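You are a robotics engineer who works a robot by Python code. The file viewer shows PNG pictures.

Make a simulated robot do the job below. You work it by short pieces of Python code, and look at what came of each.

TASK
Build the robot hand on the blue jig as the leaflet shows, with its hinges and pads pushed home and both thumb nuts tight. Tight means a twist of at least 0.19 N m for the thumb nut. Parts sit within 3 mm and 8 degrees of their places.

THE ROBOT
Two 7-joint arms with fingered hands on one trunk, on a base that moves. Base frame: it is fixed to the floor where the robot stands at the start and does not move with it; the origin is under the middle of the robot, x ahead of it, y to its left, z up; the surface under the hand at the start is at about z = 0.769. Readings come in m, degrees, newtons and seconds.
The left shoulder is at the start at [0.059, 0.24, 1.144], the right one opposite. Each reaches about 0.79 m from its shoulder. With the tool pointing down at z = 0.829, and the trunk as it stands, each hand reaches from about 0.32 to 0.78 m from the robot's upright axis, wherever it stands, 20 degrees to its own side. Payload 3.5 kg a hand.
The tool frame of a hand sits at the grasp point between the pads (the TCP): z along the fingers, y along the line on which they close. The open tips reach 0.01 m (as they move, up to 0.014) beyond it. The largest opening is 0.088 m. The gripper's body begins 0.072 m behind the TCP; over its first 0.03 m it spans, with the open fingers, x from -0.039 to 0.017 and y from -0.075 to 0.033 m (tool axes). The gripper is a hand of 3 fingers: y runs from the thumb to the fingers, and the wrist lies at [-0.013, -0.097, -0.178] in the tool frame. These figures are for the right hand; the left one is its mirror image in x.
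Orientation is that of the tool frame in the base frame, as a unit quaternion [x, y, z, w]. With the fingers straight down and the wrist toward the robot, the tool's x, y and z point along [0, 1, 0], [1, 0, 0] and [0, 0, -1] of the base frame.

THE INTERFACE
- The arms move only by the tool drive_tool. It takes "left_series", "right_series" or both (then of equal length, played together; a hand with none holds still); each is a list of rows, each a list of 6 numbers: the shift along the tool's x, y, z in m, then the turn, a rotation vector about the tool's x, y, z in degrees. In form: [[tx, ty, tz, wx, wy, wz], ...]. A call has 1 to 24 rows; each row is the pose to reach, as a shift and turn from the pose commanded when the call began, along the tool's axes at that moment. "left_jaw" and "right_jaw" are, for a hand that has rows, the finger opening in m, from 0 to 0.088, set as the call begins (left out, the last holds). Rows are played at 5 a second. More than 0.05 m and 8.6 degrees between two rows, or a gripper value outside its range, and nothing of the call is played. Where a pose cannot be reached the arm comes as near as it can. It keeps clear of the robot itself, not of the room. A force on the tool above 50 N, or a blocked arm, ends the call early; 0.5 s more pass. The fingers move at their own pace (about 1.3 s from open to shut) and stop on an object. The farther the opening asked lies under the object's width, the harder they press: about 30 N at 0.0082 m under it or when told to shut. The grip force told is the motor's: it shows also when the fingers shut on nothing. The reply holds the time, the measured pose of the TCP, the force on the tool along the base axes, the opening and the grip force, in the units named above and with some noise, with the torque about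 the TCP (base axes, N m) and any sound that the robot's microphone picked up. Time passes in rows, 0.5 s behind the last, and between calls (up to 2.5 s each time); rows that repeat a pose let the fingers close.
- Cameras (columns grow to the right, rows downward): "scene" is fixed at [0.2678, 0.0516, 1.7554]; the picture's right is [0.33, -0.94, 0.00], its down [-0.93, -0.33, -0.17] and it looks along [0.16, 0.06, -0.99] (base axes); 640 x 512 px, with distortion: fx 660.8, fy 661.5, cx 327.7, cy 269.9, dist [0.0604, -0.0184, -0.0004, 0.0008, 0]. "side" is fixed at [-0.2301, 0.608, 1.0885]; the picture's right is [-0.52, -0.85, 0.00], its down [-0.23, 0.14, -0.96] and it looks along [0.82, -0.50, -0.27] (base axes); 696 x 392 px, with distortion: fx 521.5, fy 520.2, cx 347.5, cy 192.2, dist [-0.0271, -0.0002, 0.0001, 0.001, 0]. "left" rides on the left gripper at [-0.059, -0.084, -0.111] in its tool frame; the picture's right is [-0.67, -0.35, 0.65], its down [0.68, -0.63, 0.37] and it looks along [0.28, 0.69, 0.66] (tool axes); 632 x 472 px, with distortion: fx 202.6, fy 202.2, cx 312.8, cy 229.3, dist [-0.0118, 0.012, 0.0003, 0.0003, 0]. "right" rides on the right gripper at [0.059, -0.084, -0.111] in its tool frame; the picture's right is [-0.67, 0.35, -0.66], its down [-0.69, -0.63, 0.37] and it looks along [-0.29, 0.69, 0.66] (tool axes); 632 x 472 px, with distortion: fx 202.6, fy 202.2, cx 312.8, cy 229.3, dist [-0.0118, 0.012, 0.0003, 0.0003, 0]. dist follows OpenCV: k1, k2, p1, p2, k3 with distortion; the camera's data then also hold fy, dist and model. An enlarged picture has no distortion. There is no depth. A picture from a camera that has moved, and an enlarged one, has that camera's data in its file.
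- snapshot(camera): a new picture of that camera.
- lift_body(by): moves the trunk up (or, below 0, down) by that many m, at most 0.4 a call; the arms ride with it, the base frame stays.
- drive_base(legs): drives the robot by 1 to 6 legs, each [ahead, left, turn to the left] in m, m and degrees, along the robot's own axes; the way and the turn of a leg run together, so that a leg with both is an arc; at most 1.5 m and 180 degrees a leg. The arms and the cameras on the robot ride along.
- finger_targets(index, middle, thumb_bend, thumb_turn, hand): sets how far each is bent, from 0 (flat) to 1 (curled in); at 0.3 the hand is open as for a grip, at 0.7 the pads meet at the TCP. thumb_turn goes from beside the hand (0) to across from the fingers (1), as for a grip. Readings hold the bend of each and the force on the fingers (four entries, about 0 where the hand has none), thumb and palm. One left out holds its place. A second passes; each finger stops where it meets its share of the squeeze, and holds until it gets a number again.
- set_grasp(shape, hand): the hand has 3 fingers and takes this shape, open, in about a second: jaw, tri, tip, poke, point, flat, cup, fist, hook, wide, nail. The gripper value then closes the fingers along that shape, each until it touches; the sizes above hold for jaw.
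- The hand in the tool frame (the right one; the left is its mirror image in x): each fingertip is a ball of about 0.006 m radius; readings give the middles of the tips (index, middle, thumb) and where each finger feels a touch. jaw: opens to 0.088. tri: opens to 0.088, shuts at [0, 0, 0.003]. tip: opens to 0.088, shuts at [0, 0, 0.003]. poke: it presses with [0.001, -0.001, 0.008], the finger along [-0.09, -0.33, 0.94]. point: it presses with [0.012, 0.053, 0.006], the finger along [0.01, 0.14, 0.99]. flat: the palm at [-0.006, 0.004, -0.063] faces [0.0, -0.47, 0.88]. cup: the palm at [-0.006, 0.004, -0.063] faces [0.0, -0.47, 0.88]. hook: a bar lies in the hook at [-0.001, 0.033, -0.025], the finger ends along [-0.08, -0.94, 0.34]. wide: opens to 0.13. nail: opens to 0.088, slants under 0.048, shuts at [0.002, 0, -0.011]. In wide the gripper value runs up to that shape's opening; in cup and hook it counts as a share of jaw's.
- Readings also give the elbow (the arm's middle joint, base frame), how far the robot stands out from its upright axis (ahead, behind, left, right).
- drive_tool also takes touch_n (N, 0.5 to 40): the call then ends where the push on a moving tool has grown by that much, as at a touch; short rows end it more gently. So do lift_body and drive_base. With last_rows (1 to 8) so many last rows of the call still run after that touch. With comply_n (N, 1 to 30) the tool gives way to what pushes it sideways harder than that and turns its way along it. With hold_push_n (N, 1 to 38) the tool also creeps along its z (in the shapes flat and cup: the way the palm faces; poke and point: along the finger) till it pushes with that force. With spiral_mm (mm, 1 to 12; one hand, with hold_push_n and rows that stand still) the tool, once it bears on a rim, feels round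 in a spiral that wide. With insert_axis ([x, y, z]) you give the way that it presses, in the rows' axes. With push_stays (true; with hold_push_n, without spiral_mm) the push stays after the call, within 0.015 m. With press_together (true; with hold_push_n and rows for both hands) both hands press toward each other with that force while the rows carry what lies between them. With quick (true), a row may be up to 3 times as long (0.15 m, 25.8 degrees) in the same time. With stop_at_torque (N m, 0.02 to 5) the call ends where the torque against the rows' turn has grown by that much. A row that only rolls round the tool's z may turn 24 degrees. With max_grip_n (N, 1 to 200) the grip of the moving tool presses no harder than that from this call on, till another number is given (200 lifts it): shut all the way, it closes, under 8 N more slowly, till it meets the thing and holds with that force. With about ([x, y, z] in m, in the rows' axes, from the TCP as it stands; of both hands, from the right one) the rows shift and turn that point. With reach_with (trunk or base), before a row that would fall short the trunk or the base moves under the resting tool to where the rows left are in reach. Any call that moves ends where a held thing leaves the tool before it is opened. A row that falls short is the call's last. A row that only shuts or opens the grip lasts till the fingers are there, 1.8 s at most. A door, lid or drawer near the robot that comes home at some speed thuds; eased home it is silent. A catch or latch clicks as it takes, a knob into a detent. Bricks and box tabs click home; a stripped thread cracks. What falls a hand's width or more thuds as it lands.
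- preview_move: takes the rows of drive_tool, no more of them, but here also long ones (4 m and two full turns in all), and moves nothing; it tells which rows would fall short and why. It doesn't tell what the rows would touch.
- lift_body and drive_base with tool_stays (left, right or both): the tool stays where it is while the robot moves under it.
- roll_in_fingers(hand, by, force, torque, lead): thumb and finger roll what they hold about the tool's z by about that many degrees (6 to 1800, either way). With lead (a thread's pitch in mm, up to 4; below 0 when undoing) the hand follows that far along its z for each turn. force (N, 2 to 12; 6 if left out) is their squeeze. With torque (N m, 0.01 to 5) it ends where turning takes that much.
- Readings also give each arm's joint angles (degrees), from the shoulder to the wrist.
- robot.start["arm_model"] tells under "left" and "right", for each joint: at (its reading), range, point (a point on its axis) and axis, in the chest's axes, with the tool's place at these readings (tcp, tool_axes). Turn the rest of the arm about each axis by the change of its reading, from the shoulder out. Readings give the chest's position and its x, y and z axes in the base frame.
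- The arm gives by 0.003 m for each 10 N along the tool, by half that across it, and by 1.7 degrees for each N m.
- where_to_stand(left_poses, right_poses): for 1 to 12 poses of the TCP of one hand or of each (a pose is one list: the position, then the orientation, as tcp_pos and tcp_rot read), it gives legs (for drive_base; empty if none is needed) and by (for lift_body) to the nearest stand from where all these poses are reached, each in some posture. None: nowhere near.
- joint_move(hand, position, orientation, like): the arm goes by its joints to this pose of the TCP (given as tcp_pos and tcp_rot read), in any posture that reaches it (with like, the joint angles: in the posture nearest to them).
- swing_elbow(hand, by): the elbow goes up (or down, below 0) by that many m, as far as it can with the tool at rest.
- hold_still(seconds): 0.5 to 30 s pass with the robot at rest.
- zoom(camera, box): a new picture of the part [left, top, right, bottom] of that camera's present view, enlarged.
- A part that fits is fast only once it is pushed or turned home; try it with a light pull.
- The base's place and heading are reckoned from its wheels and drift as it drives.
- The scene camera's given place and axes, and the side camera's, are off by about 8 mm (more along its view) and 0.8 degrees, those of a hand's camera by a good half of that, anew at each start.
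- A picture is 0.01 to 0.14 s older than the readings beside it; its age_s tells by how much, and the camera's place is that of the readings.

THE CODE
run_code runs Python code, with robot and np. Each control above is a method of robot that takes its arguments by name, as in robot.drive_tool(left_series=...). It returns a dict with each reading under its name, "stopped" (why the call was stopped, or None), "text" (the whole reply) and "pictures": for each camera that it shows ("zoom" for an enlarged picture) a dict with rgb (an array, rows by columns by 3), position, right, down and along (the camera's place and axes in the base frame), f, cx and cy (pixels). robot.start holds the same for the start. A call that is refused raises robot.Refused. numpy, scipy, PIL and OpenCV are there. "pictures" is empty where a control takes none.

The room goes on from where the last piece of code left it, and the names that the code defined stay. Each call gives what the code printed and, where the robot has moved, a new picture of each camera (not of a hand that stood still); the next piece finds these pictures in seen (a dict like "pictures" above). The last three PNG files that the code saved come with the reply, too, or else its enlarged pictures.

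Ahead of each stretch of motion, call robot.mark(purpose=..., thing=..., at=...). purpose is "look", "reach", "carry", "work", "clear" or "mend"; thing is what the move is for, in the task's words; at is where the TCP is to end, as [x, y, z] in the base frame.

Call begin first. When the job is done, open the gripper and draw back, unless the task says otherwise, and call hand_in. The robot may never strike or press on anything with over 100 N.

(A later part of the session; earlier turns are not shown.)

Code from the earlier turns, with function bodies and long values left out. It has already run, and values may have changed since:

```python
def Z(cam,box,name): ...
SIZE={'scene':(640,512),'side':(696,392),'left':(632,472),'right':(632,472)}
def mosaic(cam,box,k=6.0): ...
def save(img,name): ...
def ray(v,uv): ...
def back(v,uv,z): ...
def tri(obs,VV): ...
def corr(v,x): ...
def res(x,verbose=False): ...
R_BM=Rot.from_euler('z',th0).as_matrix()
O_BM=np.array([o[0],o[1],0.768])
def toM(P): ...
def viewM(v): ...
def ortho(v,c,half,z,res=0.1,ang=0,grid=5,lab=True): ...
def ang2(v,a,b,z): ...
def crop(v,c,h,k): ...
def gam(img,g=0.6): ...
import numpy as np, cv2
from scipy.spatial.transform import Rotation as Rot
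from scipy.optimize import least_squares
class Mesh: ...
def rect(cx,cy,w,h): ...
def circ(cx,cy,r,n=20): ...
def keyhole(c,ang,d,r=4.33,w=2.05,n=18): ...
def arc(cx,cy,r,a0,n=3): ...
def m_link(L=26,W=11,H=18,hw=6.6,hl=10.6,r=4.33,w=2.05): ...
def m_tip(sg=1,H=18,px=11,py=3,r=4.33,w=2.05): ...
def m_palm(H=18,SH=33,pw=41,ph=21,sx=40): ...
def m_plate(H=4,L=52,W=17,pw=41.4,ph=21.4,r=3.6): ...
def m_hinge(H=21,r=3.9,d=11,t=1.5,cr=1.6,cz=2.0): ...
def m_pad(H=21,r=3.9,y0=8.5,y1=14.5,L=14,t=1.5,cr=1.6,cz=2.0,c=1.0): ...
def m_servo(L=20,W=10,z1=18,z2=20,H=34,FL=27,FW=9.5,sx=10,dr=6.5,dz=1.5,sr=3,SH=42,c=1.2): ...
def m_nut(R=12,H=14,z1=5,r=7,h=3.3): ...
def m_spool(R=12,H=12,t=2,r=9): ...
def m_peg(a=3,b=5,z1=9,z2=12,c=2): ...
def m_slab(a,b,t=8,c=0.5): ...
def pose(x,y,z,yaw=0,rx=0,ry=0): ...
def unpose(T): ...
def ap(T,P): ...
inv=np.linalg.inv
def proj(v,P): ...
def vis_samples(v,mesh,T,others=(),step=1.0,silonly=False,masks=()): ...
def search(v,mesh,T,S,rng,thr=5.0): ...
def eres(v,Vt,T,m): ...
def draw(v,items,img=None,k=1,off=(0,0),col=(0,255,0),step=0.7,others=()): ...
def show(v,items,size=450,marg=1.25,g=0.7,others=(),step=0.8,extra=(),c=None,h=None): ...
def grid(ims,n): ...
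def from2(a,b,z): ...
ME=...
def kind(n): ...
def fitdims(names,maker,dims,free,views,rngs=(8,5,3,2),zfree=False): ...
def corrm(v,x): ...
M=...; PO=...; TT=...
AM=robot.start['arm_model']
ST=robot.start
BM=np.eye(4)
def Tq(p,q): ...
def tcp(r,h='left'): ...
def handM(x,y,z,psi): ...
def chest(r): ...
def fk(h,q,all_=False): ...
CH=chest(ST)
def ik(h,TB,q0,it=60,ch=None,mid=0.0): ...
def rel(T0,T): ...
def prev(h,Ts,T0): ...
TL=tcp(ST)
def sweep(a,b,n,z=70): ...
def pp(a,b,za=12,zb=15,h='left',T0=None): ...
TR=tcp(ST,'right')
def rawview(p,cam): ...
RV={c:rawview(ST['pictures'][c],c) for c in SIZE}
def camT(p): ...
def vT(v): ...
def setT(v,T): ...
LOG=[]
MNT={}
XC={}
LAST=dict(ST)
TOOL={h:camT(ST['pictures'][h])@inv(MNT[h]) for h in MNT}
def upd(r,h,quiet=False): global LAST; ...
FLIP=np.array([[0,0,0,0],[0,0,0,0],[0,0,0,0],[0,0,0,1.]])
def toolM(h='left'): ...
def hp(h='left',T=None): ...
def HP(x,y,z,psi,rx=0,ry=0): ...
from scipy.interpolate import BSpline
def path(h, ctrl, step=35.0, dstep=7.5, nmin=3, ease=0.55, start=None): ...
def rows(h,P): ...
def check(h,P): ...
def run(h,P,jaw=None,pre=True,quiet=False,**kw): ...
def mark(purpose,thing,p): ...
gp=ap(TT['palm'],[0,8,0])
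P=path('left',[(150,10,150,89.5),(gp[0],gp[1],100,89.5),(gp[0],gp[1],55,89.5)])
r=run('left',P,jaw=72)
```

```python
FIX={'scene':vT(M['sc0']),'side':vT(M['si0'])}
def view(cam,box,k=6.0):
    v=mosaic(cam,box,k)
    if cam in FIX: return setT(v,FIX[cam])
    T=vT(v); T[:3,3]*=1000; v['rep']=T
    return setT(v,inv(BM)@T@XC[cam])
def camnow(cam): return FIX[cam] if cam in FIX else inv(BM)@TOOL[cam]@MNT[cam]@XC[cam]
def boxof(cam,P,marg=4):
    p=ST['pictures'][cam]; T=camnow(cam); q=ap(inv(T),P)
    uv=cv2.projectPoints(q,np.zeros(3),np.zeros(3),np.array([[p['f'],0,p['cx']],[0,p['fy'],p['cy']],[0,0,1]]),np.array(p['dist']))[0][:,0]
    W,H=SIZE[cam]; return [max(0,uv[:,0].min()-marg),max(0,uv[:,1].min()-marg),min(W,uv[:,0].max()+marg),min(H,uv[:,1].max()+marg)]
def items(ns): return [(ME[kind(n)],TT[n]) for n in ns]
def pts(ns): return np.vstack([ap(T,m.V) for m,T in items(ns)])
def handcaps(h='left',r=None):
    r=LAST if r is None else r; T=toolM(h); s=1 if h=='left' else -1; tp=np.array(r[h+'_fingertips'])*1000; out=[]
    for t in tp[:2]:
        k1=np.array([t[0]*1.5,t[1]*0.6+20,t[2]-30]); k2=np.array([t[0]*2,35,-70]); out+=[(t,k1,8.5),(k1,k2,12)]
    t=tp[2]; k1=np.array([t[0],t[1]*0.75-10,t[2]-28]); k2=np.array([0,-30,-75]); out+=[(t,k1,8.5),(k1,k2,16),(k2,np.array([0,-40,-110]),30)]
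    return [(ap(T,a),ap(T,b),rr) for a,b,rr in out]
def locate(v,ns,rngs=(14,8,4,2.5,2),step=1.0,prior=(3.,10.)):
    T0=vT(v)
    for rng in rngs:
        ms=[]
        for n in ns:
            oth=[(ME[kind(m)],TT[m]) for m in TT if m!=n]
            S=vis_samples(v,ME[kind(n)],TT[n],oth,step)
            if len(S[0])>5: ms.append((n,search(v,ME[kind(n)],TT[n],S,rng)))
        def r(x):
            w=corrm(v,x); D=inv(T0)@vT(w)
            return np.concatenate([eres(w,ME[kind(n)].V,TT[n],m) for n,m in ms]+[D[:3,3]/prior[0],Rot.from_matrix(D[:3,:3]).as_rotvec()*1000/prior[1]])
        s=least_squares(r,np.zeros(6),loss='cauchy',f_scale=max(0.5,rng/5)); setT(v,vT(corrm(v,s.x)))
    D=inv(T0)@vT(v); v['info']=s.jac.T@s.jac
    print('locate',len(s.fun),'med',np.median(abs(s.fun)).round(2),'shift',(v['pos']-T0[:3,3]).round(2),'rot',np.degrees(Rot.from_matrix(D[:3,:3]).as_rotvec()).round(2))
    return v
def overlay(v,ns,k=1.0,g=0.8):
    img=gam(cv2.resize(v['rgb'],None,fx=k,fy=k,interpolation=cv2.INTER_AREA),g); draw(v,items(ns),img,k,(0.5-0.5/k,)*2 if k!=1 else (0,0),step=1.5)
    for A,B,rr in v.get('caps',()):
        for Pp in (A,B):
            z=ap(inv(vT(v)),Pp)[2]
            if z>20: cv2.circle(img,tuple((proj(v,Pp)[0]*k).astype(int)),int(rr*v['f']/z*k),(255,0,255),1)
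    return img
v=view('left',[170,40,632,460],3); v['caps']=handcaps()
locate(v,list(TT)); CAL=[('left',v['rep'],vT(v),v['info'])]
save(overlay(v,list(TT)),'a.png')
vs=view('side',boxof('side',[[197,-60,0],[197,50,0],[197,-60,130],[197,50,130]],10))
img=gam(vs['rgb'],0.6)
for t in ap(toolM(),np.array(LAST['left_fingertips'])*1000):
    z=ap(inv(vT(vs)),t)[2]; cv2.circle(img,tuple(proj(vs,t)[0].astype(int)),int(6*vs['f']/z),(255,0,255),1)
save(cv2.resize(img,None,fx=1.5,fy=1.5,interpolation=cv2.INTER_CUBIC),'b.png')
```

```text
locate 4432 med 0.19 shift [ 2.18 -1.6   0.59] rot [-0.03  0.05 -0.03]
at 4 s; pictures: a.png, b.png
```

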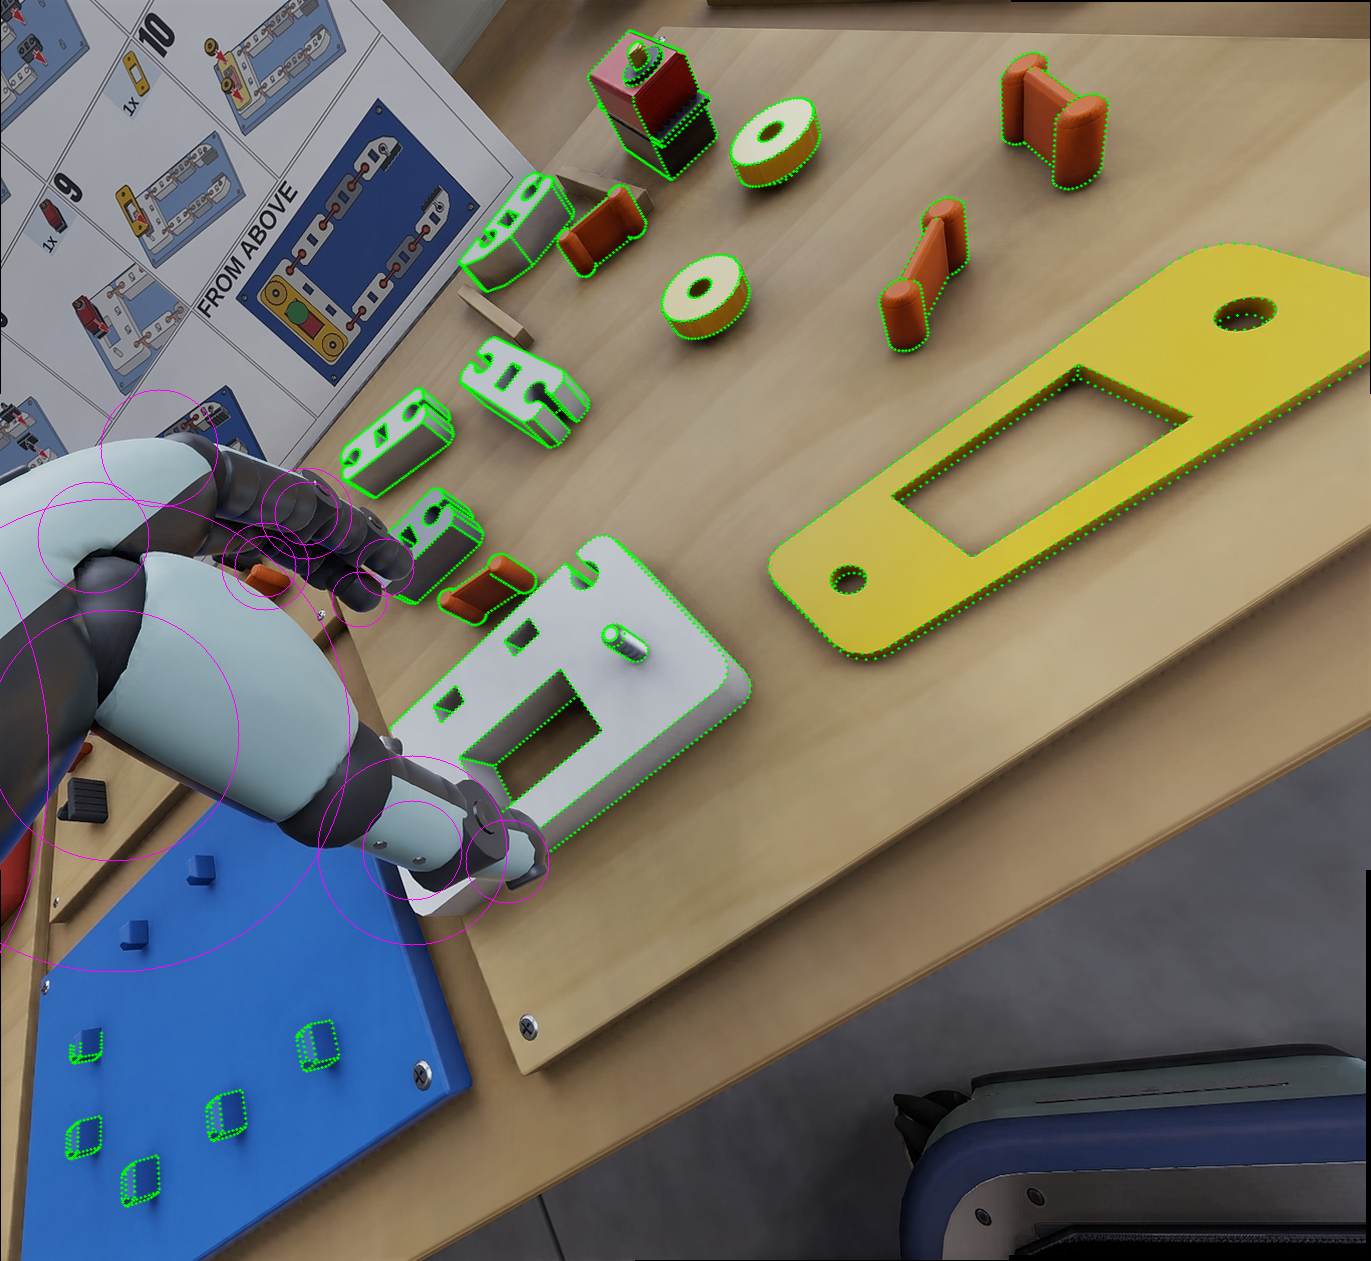

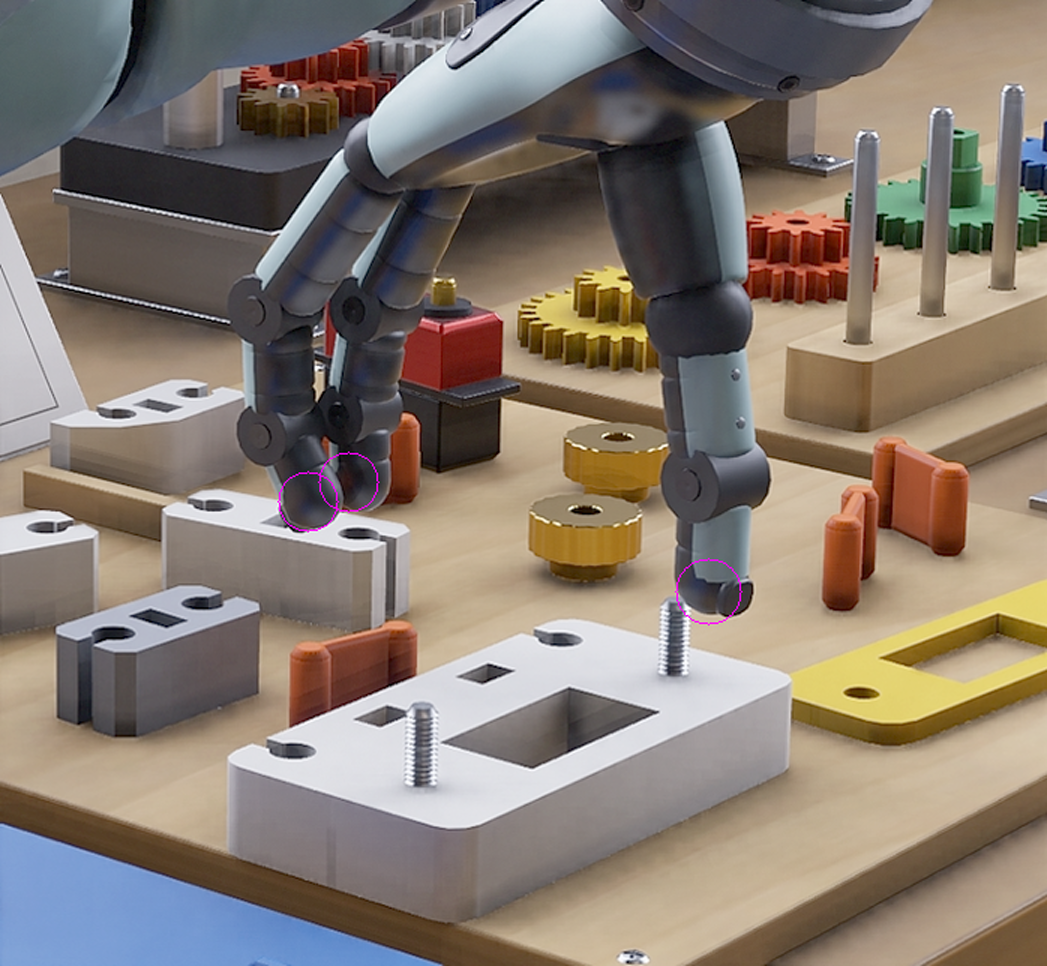

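```python
v0=dict(M['l0']); locate(v0,list(TT),(2.5,2))
CAL=[('left',camT(ST['pictures']['left']),vT(v0),v0['info'])]+CAL
BM0=BM.copy()
def se3(x): T=np.eye(4); T[:3,:3]=Rot.from_rotvec(np.array(x[3:6])/1000).as_matrix(); T[:3,3]=x[:3]; return T
def lg(T): return np.r_[T[:3,3],Rot.from_matrix(T[:3,:3]).as_rotvec()*1000]
def calib(verbose=True):
    global BM
    Ls=[np.linalg.inv(np.linalg.cholesky(np.linalg.inv(I)*9+np.diag([.15,.15,.15,.5,.5,.5])**2)) for _,_,_,I in CAL]
    def r(x,pr=False):
        B=BM0@se3(x[:6]); X={'left':se3(x[6:12]),'right':se3(x[12:18])}; out=[]
        for (h,Tr,Tm,I),L in zip(CAL,Ls):
            Pd=inv(B)@Tr@X[h]; e=lg(inv(Tm)@Pd); out.append(L@e)
            if pr: q=np.r_[-MNT[h][:3,:3].T@MNT[h][:3,3]]; print('  ',h,'err at tcp',(ap(Pd,q)-ap(Tm,q)).round(2),'rot',np.degrees(e[3:]/1000).round(2))
        return np.concatenate(out+[x[:6]/[3,3,2,0.5,0.5,8],x[6:12]/[2.5,2.5,3,7,7,7],(x[12:]-lg(XR0))/[2.5,2.5,3,7,7,7]])
    s=least_squares(r,np.zeros(18),loss='soft_l1',f_scale=2); BM=BM0@se3(s.x[:6]); XC['left']=se3(s.x[6:12]); XC['right']=se3(s.x[12:])
    if verbose: r(s.x,True); print('BM',s.x[:6].round(2),'XL',s.x[6:12].round(2),'sd',np.sqrt(np.diag(np.linalg.inv(s.jac.T@s.jac)))[:12].round(2))
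XR0=XC['right'].copy()
calib(); print(hp())
```

```text
locate 5119 med 0.16 shift [ 0.01 -0.03 -0.  ] rot [ 0. -0. -0.]
   left err at tcp [ 0.19 -0.07  0.22] rot [-0.02  0.01 -0.01]
   left err at tcp [-0.13  0.07 -0.12] rot [ 0.01 -0.03  0.02]
BM [-4.78 -6.79  1.18  0.19  0.6   2.23] XL [  2.28   4.21  -2.09 -12.25   9.6   -3.01] sd [2.21 1.42 1.77 0.5  0.55 2.46 2.01 1.81 1.66 1.8  1.1  1.7 ]
[201.7275  -1.0426  55.0647  89.0631   0.1968   0.1719]
at 4 s; pictures: none, as the robot has not moved
```

```python
print(v['sd'])
for i in range(2):
    rr=robot.snapshot(camera='left'); print({k:x for k,x in rr.items() if k!='pictures'},camT(rr['pictures']['left'])[:3,3])
BM=BM0.copy(); XC['left']=inv(CAL[0][1])@BM@CAL[0][2]
def toolV(v): return vT(v)@inv(MNT[v['cam']]@XC[v['cam']])
Tt=toolV(v); print(hp(T=Tt))
tips=ap(Tt,np.array(LAST['left_fingertips'])*1000)
vh=view('left',[270,200,370,350],6); setT(vh,vT(v))
vsc=view('scene',boxof('scene',tips,15))
ims=[]
for w in (vh,vs,vsc):
    for c3 in (tips[:2].mean(0),tips[2]):
        c=proj(w,c3)[0]; z=ap(inv(vT(w)),c3)[2]; h=20*w['f']/z; k=300/h
        img=gam(crop(w,c,h,k),0.5); img=cv2.resize(img,(600,600))
        for t in tips:
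            z=ap(inv(vT(w)),t)[2]; cv2.circle(img,tuple(((proj(w,t)[0]-c+h)*k).astype(int)),int(6*w['f']/z*k),(255,0,255),1)
        ims.append(img)
save(grid([ims[i] for i in (0,2,4,1,3,5)],3),'a.png')
```

```text
[0. 0. 0.]
{'stopped': None, 'text': 'taken', 'taken': ''} [353.9   4.  935.3]
{'stopped': None, 'text': 'taken', 'taken': ''} [353.9   4.  935.3]
[199.1833  -9.0851  56.6034  89.2123   0.1577   0.1714]
at 4 s; pictures: a.png
```

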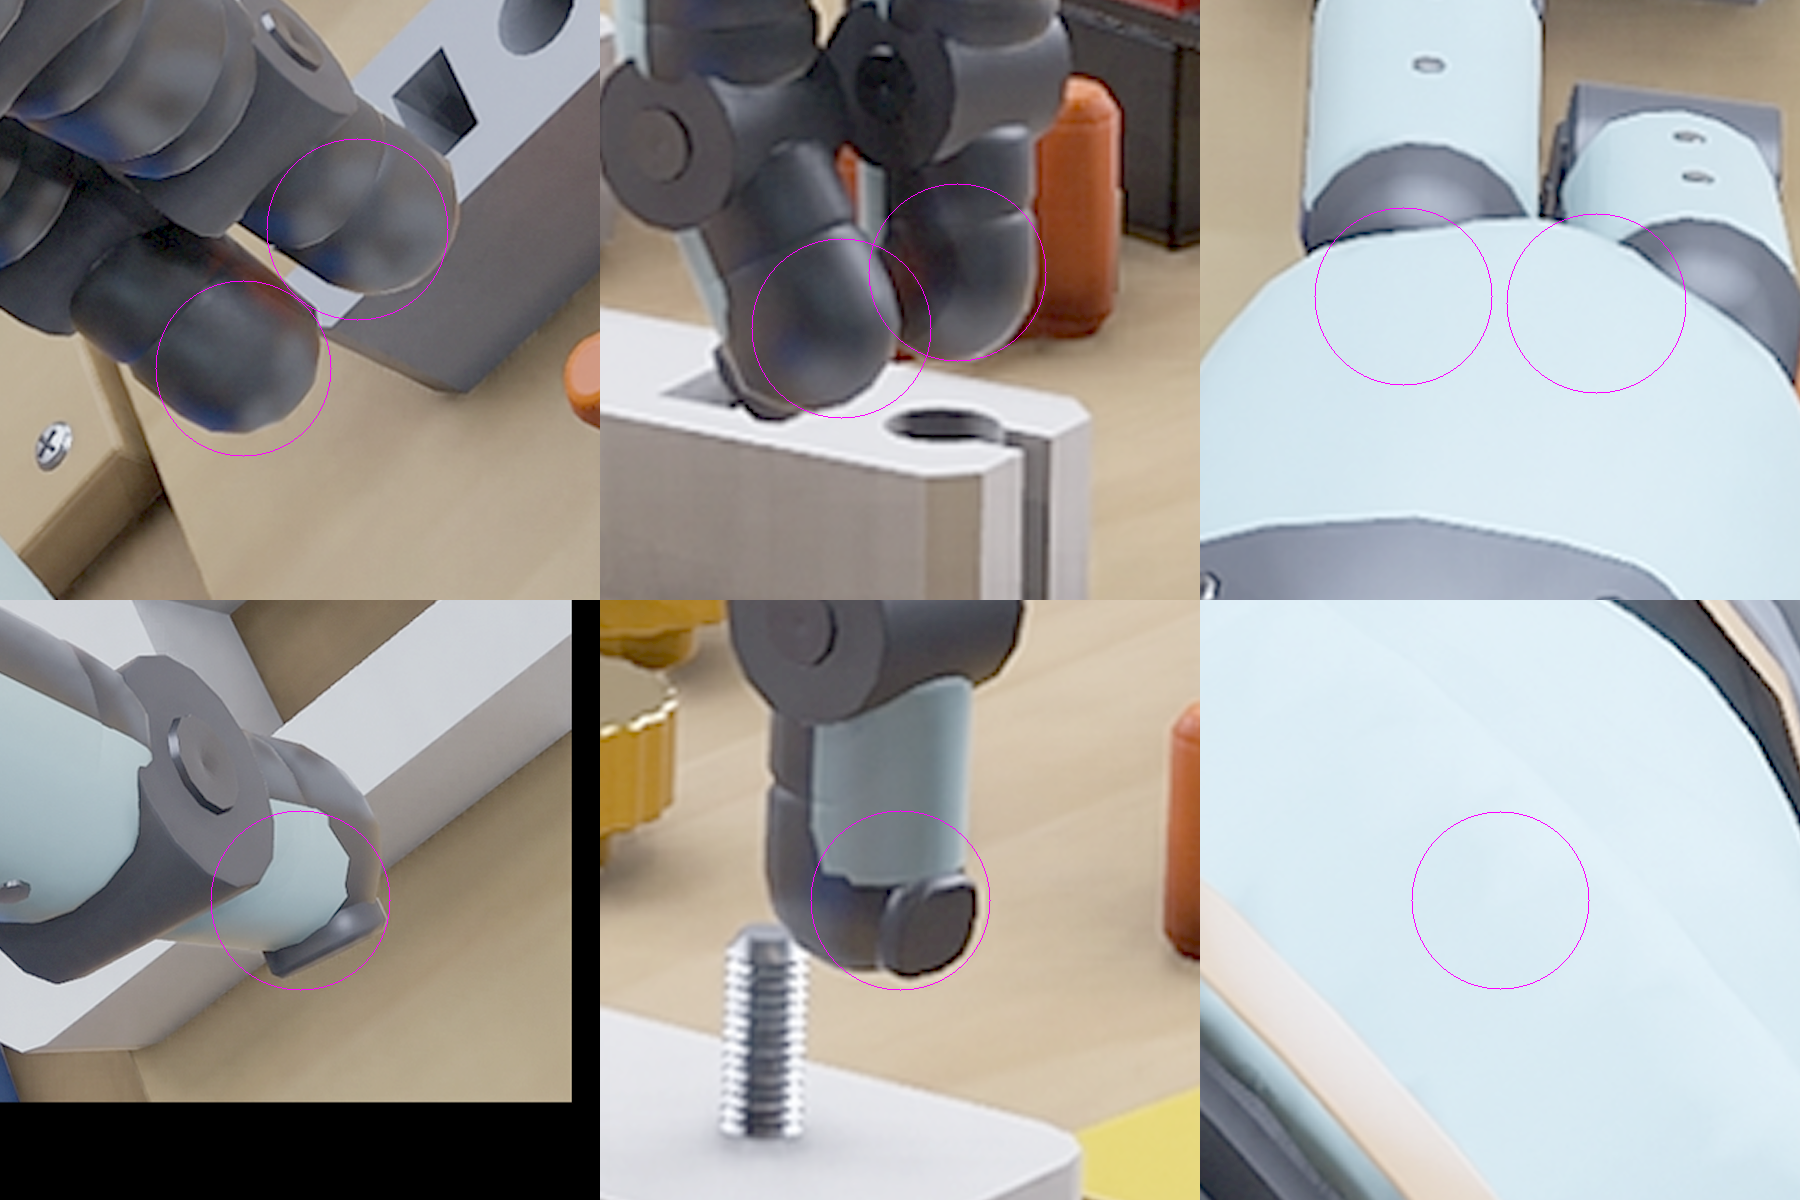

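```python
def uncrop(w,c3,xy):
    c=proj(w,c3)[0]; z=ap(inv(vT(w)),c3)[2]; h=20*w['f']/z; return np.array(xy)*h/300+c-h
cf=tips[:2].mean(0); Vv={'h':vh,'s':vs}
obs=[dict(h=uncrop(vh,cf,(378,215)),s=uncrop(vs,cf,(355,276))),dict(h=uncrop(vh,cf,(243,355)),s=uncrop(vs,cf,(217,326))),dict(h=uncrop(vh,tips[2],(305,268)),s=uncrop(vs,tips[2],(262,285)))]
for o,t in zip(obs,LAST['left_fingertips']):
    p=tri(o,Vv); print(p.round(1),ap(inv(Tt),p).round(1),np.array(t)*1000,[(proj(Vv[k],p)[0]-o[k]).round(1) for k in o])
print([ (l[2][:3,3]-(l[3]@inv(MNT['left']))[:3,3]) for l in LOG])
```

```text
[205.1  34.4  53.6] [-5.3 43.6  3.1] [-4.1 42.6  2.1] [array([-1.4, -0.9]), array([0.5, 0.7])]
[190.9  35.1  53.3] [ 8.8 44.1  3.4] [ 8.8 42.2  3. ] [array([-1.4, -0.9]), array([0.5, 0.7])]
[199.  -50.   52.8] [ -0.4 -40.9   3.7] [  0.3 -43.4   3.5] [array([-8.7, -6. ]), array([3.1, 2. ])]
[array([-1.1107, -2.1404,  0.58  ])]
at 4 s; pictures: none, as the robot has not moved
```

```python
HE={h:MNT[h]@XC[h] for h in MNT}
HE['left']=pose(0.6,-1.8,-0.5)@HE['left']
TM={'left':vT(v)@inv(HE['left']),'right':vT(M['r0'])@inv(HE['right'])}
def toolM(h='left'): return TM[h]
def camnow(cam): return FIX[cam] if cam in FIX else TM[cam]@HE[cam]
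def view(cam,box,k=6.0):
    v=mosaic(cam,box,k); T=vT(v); T[:3,3]*=1000; v['rep']=T
    setT(v,camnow(cam))
    v['caps']=handcaps('left')+(handcaps('right') if cam!='left' else [])
    return v
def rows(h,P): return [rel(TM[h],HP(*p)) for p in P]
def report(r,h):
    print('t',r['time'],'stopped:',r['stopped'],'| hand',hp(h).round(2),'read',hp(T=inv(BM)@tcp(r,h)).round(1),'w',r[h+'_width'],'grip',r[h+'_grip_force'],'F',r[h+'_wrist_force'],'Tq',r[h+'_wrist_torque'])
    print('  tips',r[h+'_fingertips'],'ff',r[h+'_finger forces'],'q',r[h+'_joint angles'],'elbow',r[h+'_elbow'])
    known=('time','left_','right_','trunk','robot x','stands','chest')
    ex=[l for l in r['text'].split('\n') if not l.startswith(known)]
    ex+=[l for l in r['text'].split('\n') if l.startswith(h+'_') and l.split(':')[0] not in ST]
    if ex: print('  TEXT:',ex)
def after(r,h,Tend=None,quiet=False):
    global LAST
    if Tend is not None and not r['stopped']: TM[h]=Tend
    else:
        D=np.eye(4); a,b=inv(BM)@tcp(LAST,h),inv(BM)@tcp(r,h); T=TM[h].copy()
        T[:3,3]+=b[:3,3]-a[:3,3]; T[:3,:3]=b[:3,:3]@a[:3,:3].T@T[:3,:3]; TM[h]=T
    LAST=r; LOG.append((h,r['time'],tcp(r,h),TM[h].copy(),{k:v for k,v in r.items() if k!='pictures'}))
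    if not quiet: report(r,h)
    return r
def run(h,P,jaw=None,pre=True,quiet=False,dead=True,**kw):
    if pre:
        c=check(h,P)
        if not c.startswith('every'): raise RuntimeError(c)
    a={h+'_series':rows(h,P)}
    if jaw is not None: a[h+'_jaw']=jaw/1000
    return after(robot.drive_tool(**a,**kw),h,HP(*P[-1]) if dead else None,quiet)
PNP=[]
def fix(h='left',ns=None,box=(170,40,632,460),k=3,held=None,**kw):
    v=view(h,box,k); ns=[n for n in TT if n!=held] if ns is None else ns
    locate(v,ns,**kw); TM[h]=vT(v)@inv(HE[h]); v['caps']=handcaps(h)
    PNP.append((h,TM[h].copy(),tcp(LAST,h),v['rep'],v['info'])); print('  hand',hp(h).round(2),' pnp-read',(hp(h)-hp(T=inv(BM)@tcp(LAST,h))).round(2))
    return v
print(hp())
gp=ap(TT['palm'],[-12,8,0]); psi=PO['palm'][3]+90
P=path('left',[(gp[0],gp[1],42,psi),(gp[0],gp[1],30,psi),(gp[0],gp[1],17.5,psi)],step=8)
print(np.array(P).round(1))
r=run('left',P,jaw=65,touch_n=4)
v=fix(); save(overlay(v,list(TT)),'a.png')
vs=view('side',boxof('side',[[197,-60,0],[197,50,0],[197,-60,70],[197,50,70]],15)); save(gam(cv2.resize(vs['rgb'],None,fx=1.5,fy=1.5,interpolation=cv2.INTER_CUBIC),0.6),'b.png')
```

```text
[199.8065  -7.2921  56.1065  89.2123   0.1577   0.1714]
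[[196.8  -7.5  53.2  89.3   0.1   0.1]
 [192.6  -7.8  48.6  89.4   0.1   0.1]
 [187.9  -8.1  42.8  89.5   0.    0. ]
 [185.1  -8.3  35.4  89.5   0.    0. ]
 [185.1  -8.3  27.9  89.5   0.    0. ]
 [185.1  -8.3  21.7  89.5   0.    0. ]
 [185.1  -8.3  17.5  89.5   0.    0. ]]
t 5.9 stopped: None | hand [185.12  -8.33  17.5   89.52   0.     0.  ] read [183.7 -11.4  20.5  89.8  -0.4   0.1] w 0.0667 grip 0.0 F [-0.2, 0.4, -0.4] Tq [-0.01, 0.04, 0.0]
  tips [[-0.0052, 0.0379, 0.0042], [0.0093, 0.038, 0.0032], [0.0002, -0.04, 0.0033]] ff [0.1, 0.0, 0.0, 0.0, 0.0, 0.0] q [49.5, 37.2, -68.8, 120.1, 58.2, -124.9, 141.2] elbow [0.2722, 0.3638, 0.9693]
  TEXT: ["left joints allow a turn about the tool's z of: [90.0, -20.0]"]
locate 3397 med 0.17 shift [-0.46 -0.22  1.52] rot [-0.43  0.05  0.03]
  hand [184.02  -9.43  18.69  89.76  -0.33   0.15]  pnp-read [ 0.32  1.97 -1.81 -0.03  0.06  0.01]
at 6 s; pictures: scene, left, side, a.png, b.png
```

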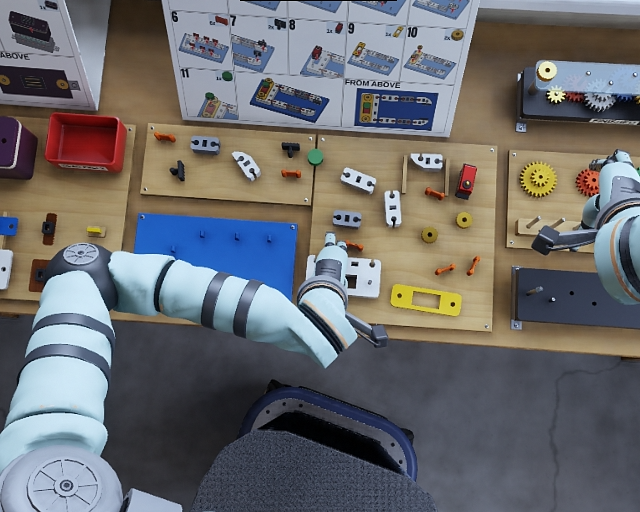

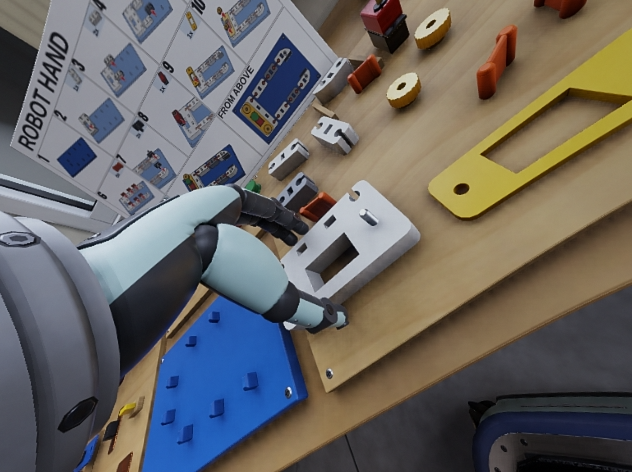

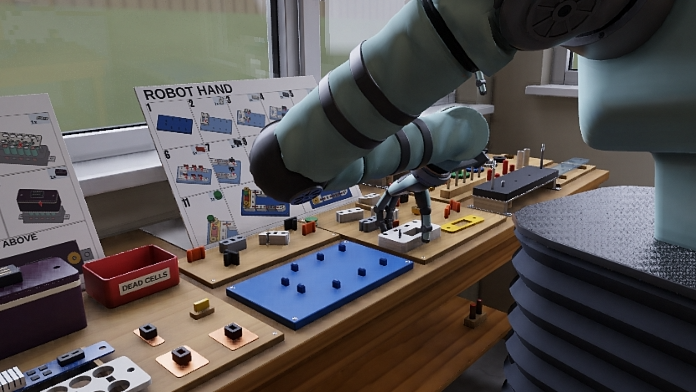

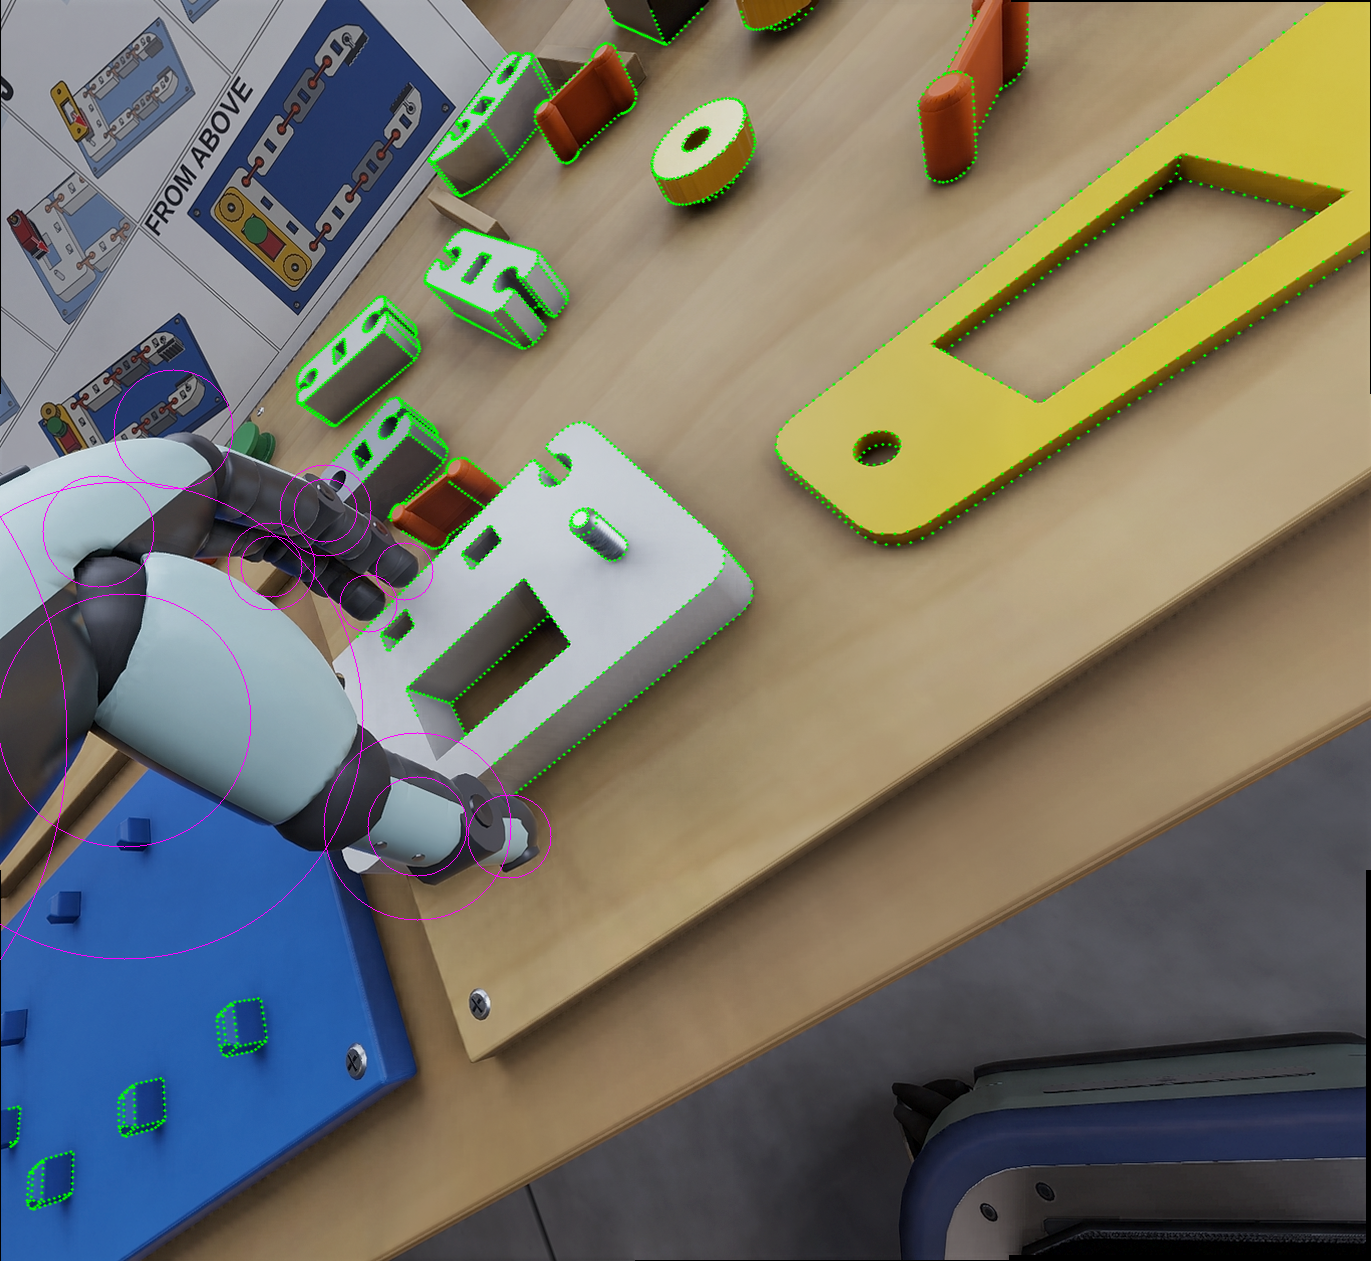

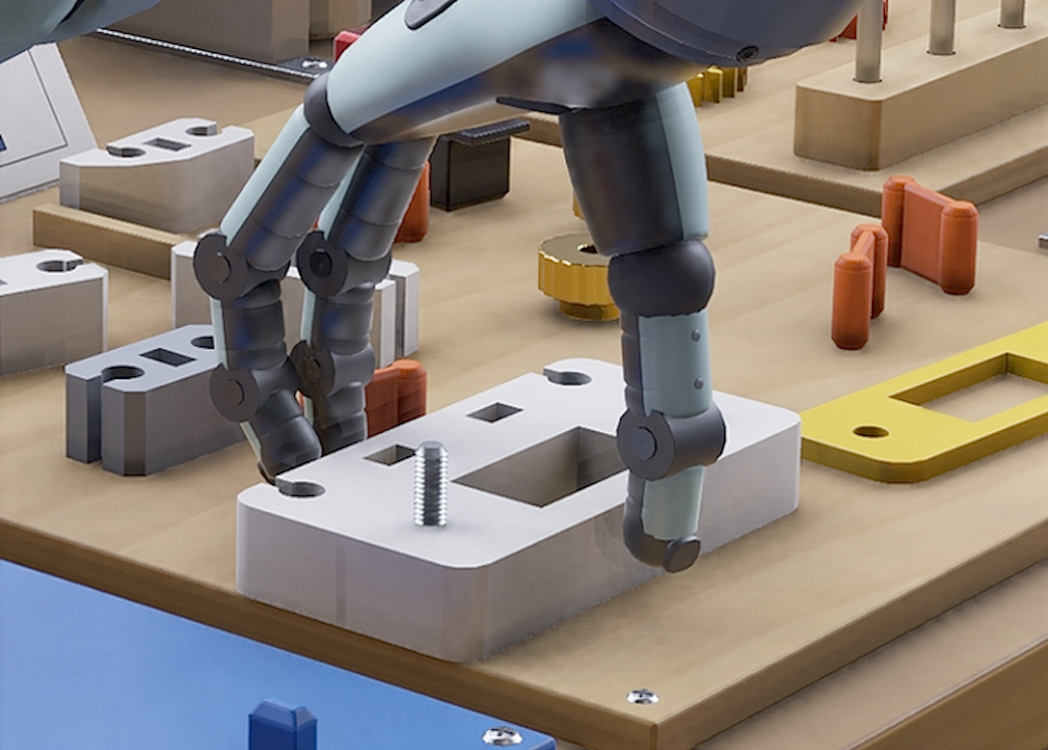

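```python
def fitpart(n,views,T=None,rngs=(16,10,5,3,2),step=0.7,prior=(4.,70.),dof=6,thr=5.0,sil=False,quiet=False):
    mesh=ME[kind(n)]; T=TT[n].copy() if T is None else T.copy(); T0=T.copy(); oth=[(ME[kind(m)],TT[m]) for m in TT if m!=n]; Cn=pose(*mesh.c)
    idx=list(range(6)) if dof==6 else ([0,1,5] if dof==3 else [0,1,2,5])
    def mk(x): y=np.zeros(6); y[idx]=x; return T@Cn@se3(y)@inv(Cn)
    for rng in rngs:
        ms=[]
        for w in views:
            S=vis_samples(w,mesh,T,oth,step,sil)
            if len(S[0])>3:
                z=ap(inv(vT(w)),T[:3,3])[2]; ms.append((w,search(w,mesh,T,S,max(2,rng*min(1,w['f']/z/7)),thr)))
        def r(x):
            Tn=mk(x); D=lg(inv(T0@Cn)@Tn@Cn)
            return np.concatenate([eres(w,mesh.V,Tn,m) for w,m in ms]+[D[:3]/prior[0],D[3:]/prior[1]])
        s=least_squares(r,np.zeros(len(idx)),loss='cauchy',f_scale=max(0.5,rng/6)); T=mk(s.x)
    if not quiet:
        sd=np.sqrt(np.diag(np.linalg.inv(s.jac.T@s.jac)))
        print('fit',n,unpose(T).round(2),'n',[len(m['a']) for w,m in ms],'med',[float(np.median(abs(eres(w,mesh.V,T,m))).round(2)) for w,m in ms if len(m['a'])],'sd',sd.round(2))
    return T
def partviews(n,T=None,cams=('left','side','scene'),extra=None,marg=6):
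    T=TT[n] if T is None else T; P=ap(T,ME[kind(n)].V)
    if extra is not None: P=np.vstack([P,extra])
    return [view(c,boxof(c,P,marg),6) for c in cams]
def showfit(n,views,name='a.png',size=620,extra=(),**kw):
    oth=[(ME[kind(m)],TT[m]) for m in TT if m!=n]
    save(np.hstack([show(w,items([n]),size,others=oth,extra=extra,**kw) for w in views]),name)
c=hp(); p=[c[0]+0.5,c[1]+0.8,c[2]-2,psi,0,0]
r=run('left',[p]*2,jaw=0,max_grip_n=20)
vv=partviews('palm',cams=('left','side'))
v=fix(held='palm'); setT(vv[0],vT(v))
TT['palm']=fitpart('palm',vv); showfit('palm',vv,size=800)
INH=inv(TM['left'])@TT['palm']; print(INH)
```

```text
t 6.8 stopped: None | hand [184.52  -8.63  16.69  89.52   0.     0.  ] read [182.5 -11.3  16.5  89.9   0.1  -0.3] w 0.055 grip 2.9 F [0.0, 0.5, 0.6] Tq [0.02, -0.02, -0.01]
  tips [[-0.0044, 0.032, 0.0036], [0.0091, 0.0313, 0.0031], [0.0007, -0.0341, 0.0027]] ff [0.4, 1.3, 0.0, 0.0, 1.6, 0.0] q [49.2, 37.2, -69.2, 120.0, 56.7, -123.9, 141.1] elbow [0.276, 0.3652, 0.9667]
  TEXT: ["left joints allow a turn about the tool's z of: [90.0, -20.0]", 'left_touch: [[-0.0052, 0.025, 0.0036], [0.0086, 0.0261, 0.0023], [-0.0006, -0.0292, 0.0035]]']
locate 2765 med 0.17 shift [-0.05 -0.85 -0.83] rot [ 0.07 -0.01 -0.39]
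  hand [184.69  -9.41  15.79  89.74   0.16  -0.29]  pnp-read [ 2.19  1.85 -0.71 -0.12  0.04  0.06]
fit palm [197.37 -17.52  -0.     0.41  -0.03  -0.01] n [880, 924] med [0.34, 0.19] sd [0.01 0.01 0.02 0.49 0.44 0.37]
[[ -0.9999   0.0116  -0.0048 -12.637 ]
 [  0.0116   0.9999   0.0032  -8.093 ]
 [  0.0048   0.0032  -1.      15.8356]
 [  0.       0.       0.       1.    ]]
at 7 s; pictures: scene, left, side, a.png
```

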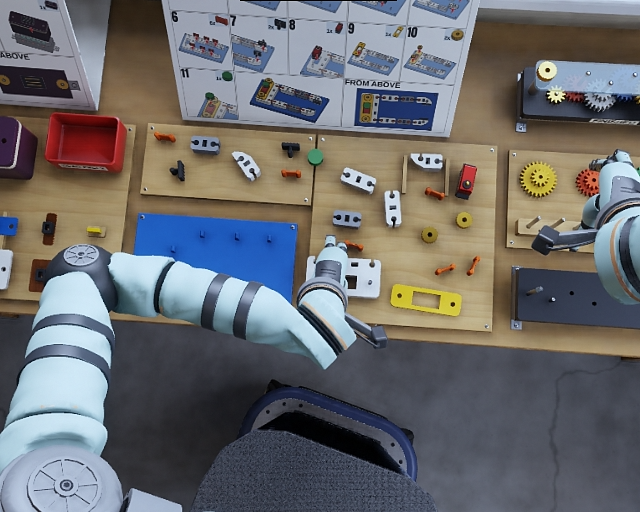

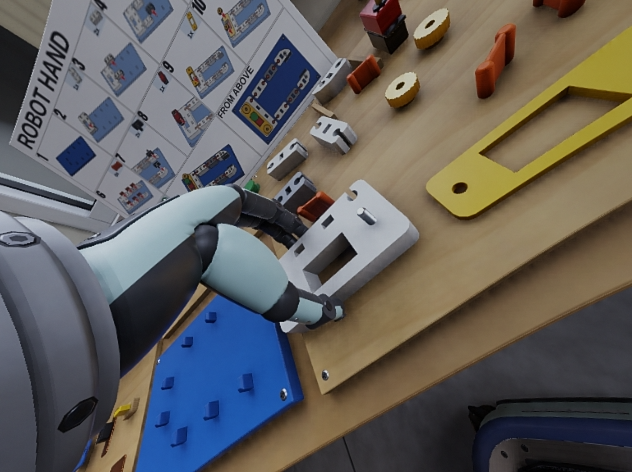

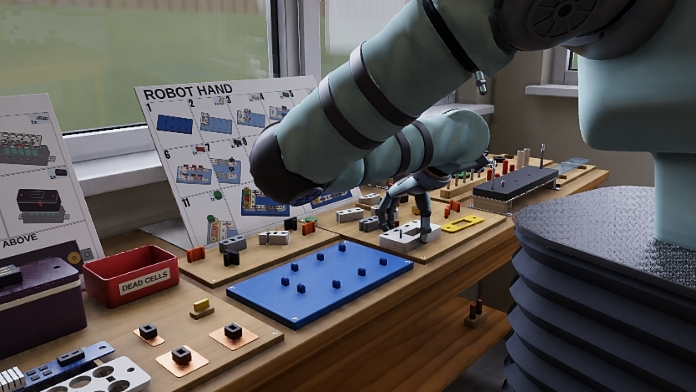

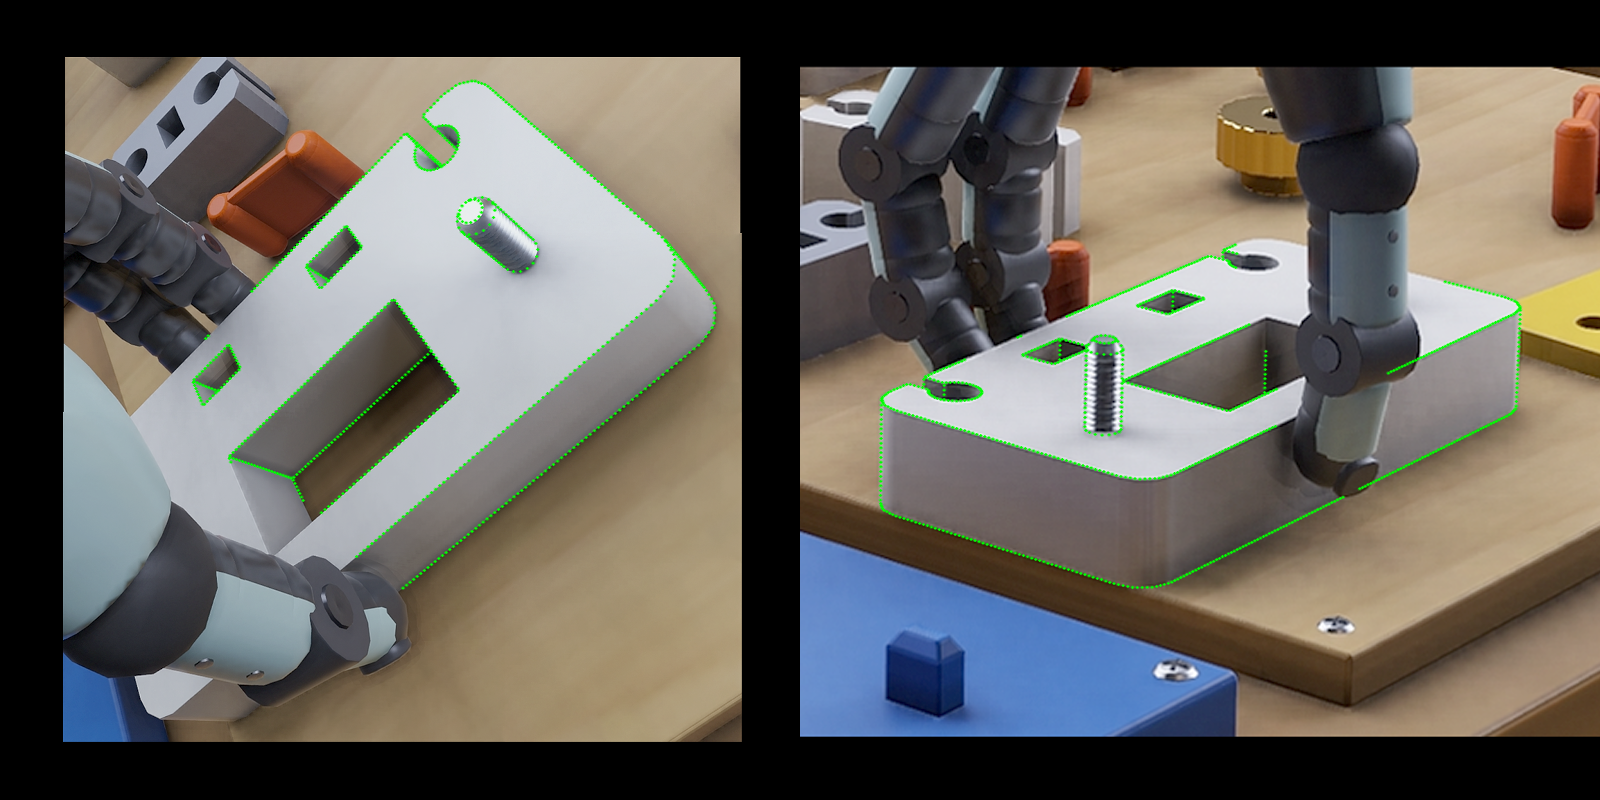

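```python
GOAL={'palm':pose(-88,0,3,-90)}
def handfor(n,dz=0,G=None,h='left',near=None):
    G=GOAL[n] if G is None else G
    p=hp(T=pose(0,0,dz)@G@inv(INH))
    if near is not None: p[3]+=360*np.round((near-p[3])/360)
    return p
def carry(n,dz,zc=45,near=None,h='left',**kw):
    c=hp(h); g=handfor(n,dz,near=near); zt=max(c[2],g[2]-dz)+zc
    ctrl=[np.r_[c[:2],zt-8,c[3:]],np.r_[c[:2]*0.9+g[:2]*0.1,zt+10,c[3]*0.9+g[3]*0.1,c[4:]],np.r_[g[:2]*0.93+c[:2]*0.07,zt+10,g[3]*0.93+c[3]*0.07,g[4:]],np.r_[g[:2],max(zt-8,g[2]+12),g[3:]],g]
    return path(h,ctrl,**kw)
P=carry('palm',16); print(np.array(P).round(1)); print(check('left',P))
mark('carry','palm',handfor('palm'))
r=run('left',P)
TT['palm']=TM['left']@INH
v=fix(held='palm',box=(150,40,632,470)); TT['palm']=TM['left']@INH
vv=partviews('palm',extra=pts(['peg0','peg1']))
TT['palm']=fitpart('palm',vv); showfit('palm',vv,size=650,extra=items(['peg0','peg1']))
INH=inv(TM['left'])@TT['palm']; print(INH); save(overlay(v,list(TT)),'b.png')
```

```text
[[184.2  -9.4  29.9  89.6   0.2  -0.3]
 [181.4  -9.1  48.   88.6   0.2  -0.3]
 [170.6  -8.2  65.3  84.9   0.2  -0.3]
 [154.7  -6.9  69.4  79.5   0.1  -0.3]
 [137.2  -5.5  71.3  73.5   0.1  -0.3]
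 [118.3  -3.9  72.5  67.1   0.1  -0.3]
 [ 98.4  -2.2  73.2  60.3   0.   -0.3]
 [ 77.9  -0.5  73.6  53.2  -0.   -0.2]
 [ 57.    1.2  73.8  46.1  -0.   -0.2]
 [ 36.1   3.   73.8  38.9  -0.1  -0.2]
 [ 15.5   4.7  73.6  31.9  -0.1  -0.2]
 [ -4.4   6.3  73.1  25.1  -0.2  -0.2]
 [-23.2   7.9  72.4  18.7  -0.2  -0.2]
 [-40.8   9.4  71.2  12.7  -0.2  -0.2]
 [-56.7  10.7  69.3   7.2  -0.3  -0.2]
 [-70.5  11.8  64.8   2.5  -0.3  -0.2]
 [-78.5  12.5  48.8  -0.2  -0.3  -0.2]
 [-79.8  12.6  34.8  -0.7  -0.3  -0.2]]
every row is in reach
t 11.4 stopped: None | hand [-79.81  12.62  34.8   -0.66  -0.28  -0.18] read [-80.7  12.1  35.8  -0.5  -0.2  -0.1] w 0.0483 grip 20.1 F [0.4, 0.1, -0.4] Tq [-0.03, 0.0, -0.02]
  tips [[-0.005, 0.0291, 0.0028], [0.0094, 0.0304, 0.0037], [0.0003, -0.0328, 0.0031]] ff [11.7, 7.1, 0.0, 0.0, 18.8, 0.0] q [42.9, 94.2, -71.9, 108.2, 143.9, -40.4, -74.1] elbow [0.1368, 0.5323, 1.1675]
  TEXT: ["left joints allow a turn about the tool's z of: [210.0, -20.0]", 'left_touch: [[-0.0044, 0.0254, 0.0028], [0.0104, 0.026, 0.003], [0.0002, -0.0301, 0.0027]]']
locate 1968 med 0.24 shift [-2.32  1.7  -0.47] rot [-0.09 -0.05  0.01]
  hand [-82.25  14.55  34.36  -0.59  -0.21  -0.16]  pnp-read [-1.51  2.44 -1.44 -0.13  0.04 -0.08]
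fit palm [-90.97   3.34  16.68 -89.42   5.18   0.33] n [839, 1052, 911] med [0.36, 0.21, 0.16] sd [0.01 0.01 0.01 0.44 0.34 0.31]
[[ -0.9954   0.0207  -0.0938 -11.236 ]
 [  0.0199   0.9998   0.0095  -8.6521]
 [  0.0939   0.0076  -0.9956  17.6964]
 [  0.       0.       0.       1.    ]]
at 11 s; pictures: scene, left, side, a.png, b.png
```

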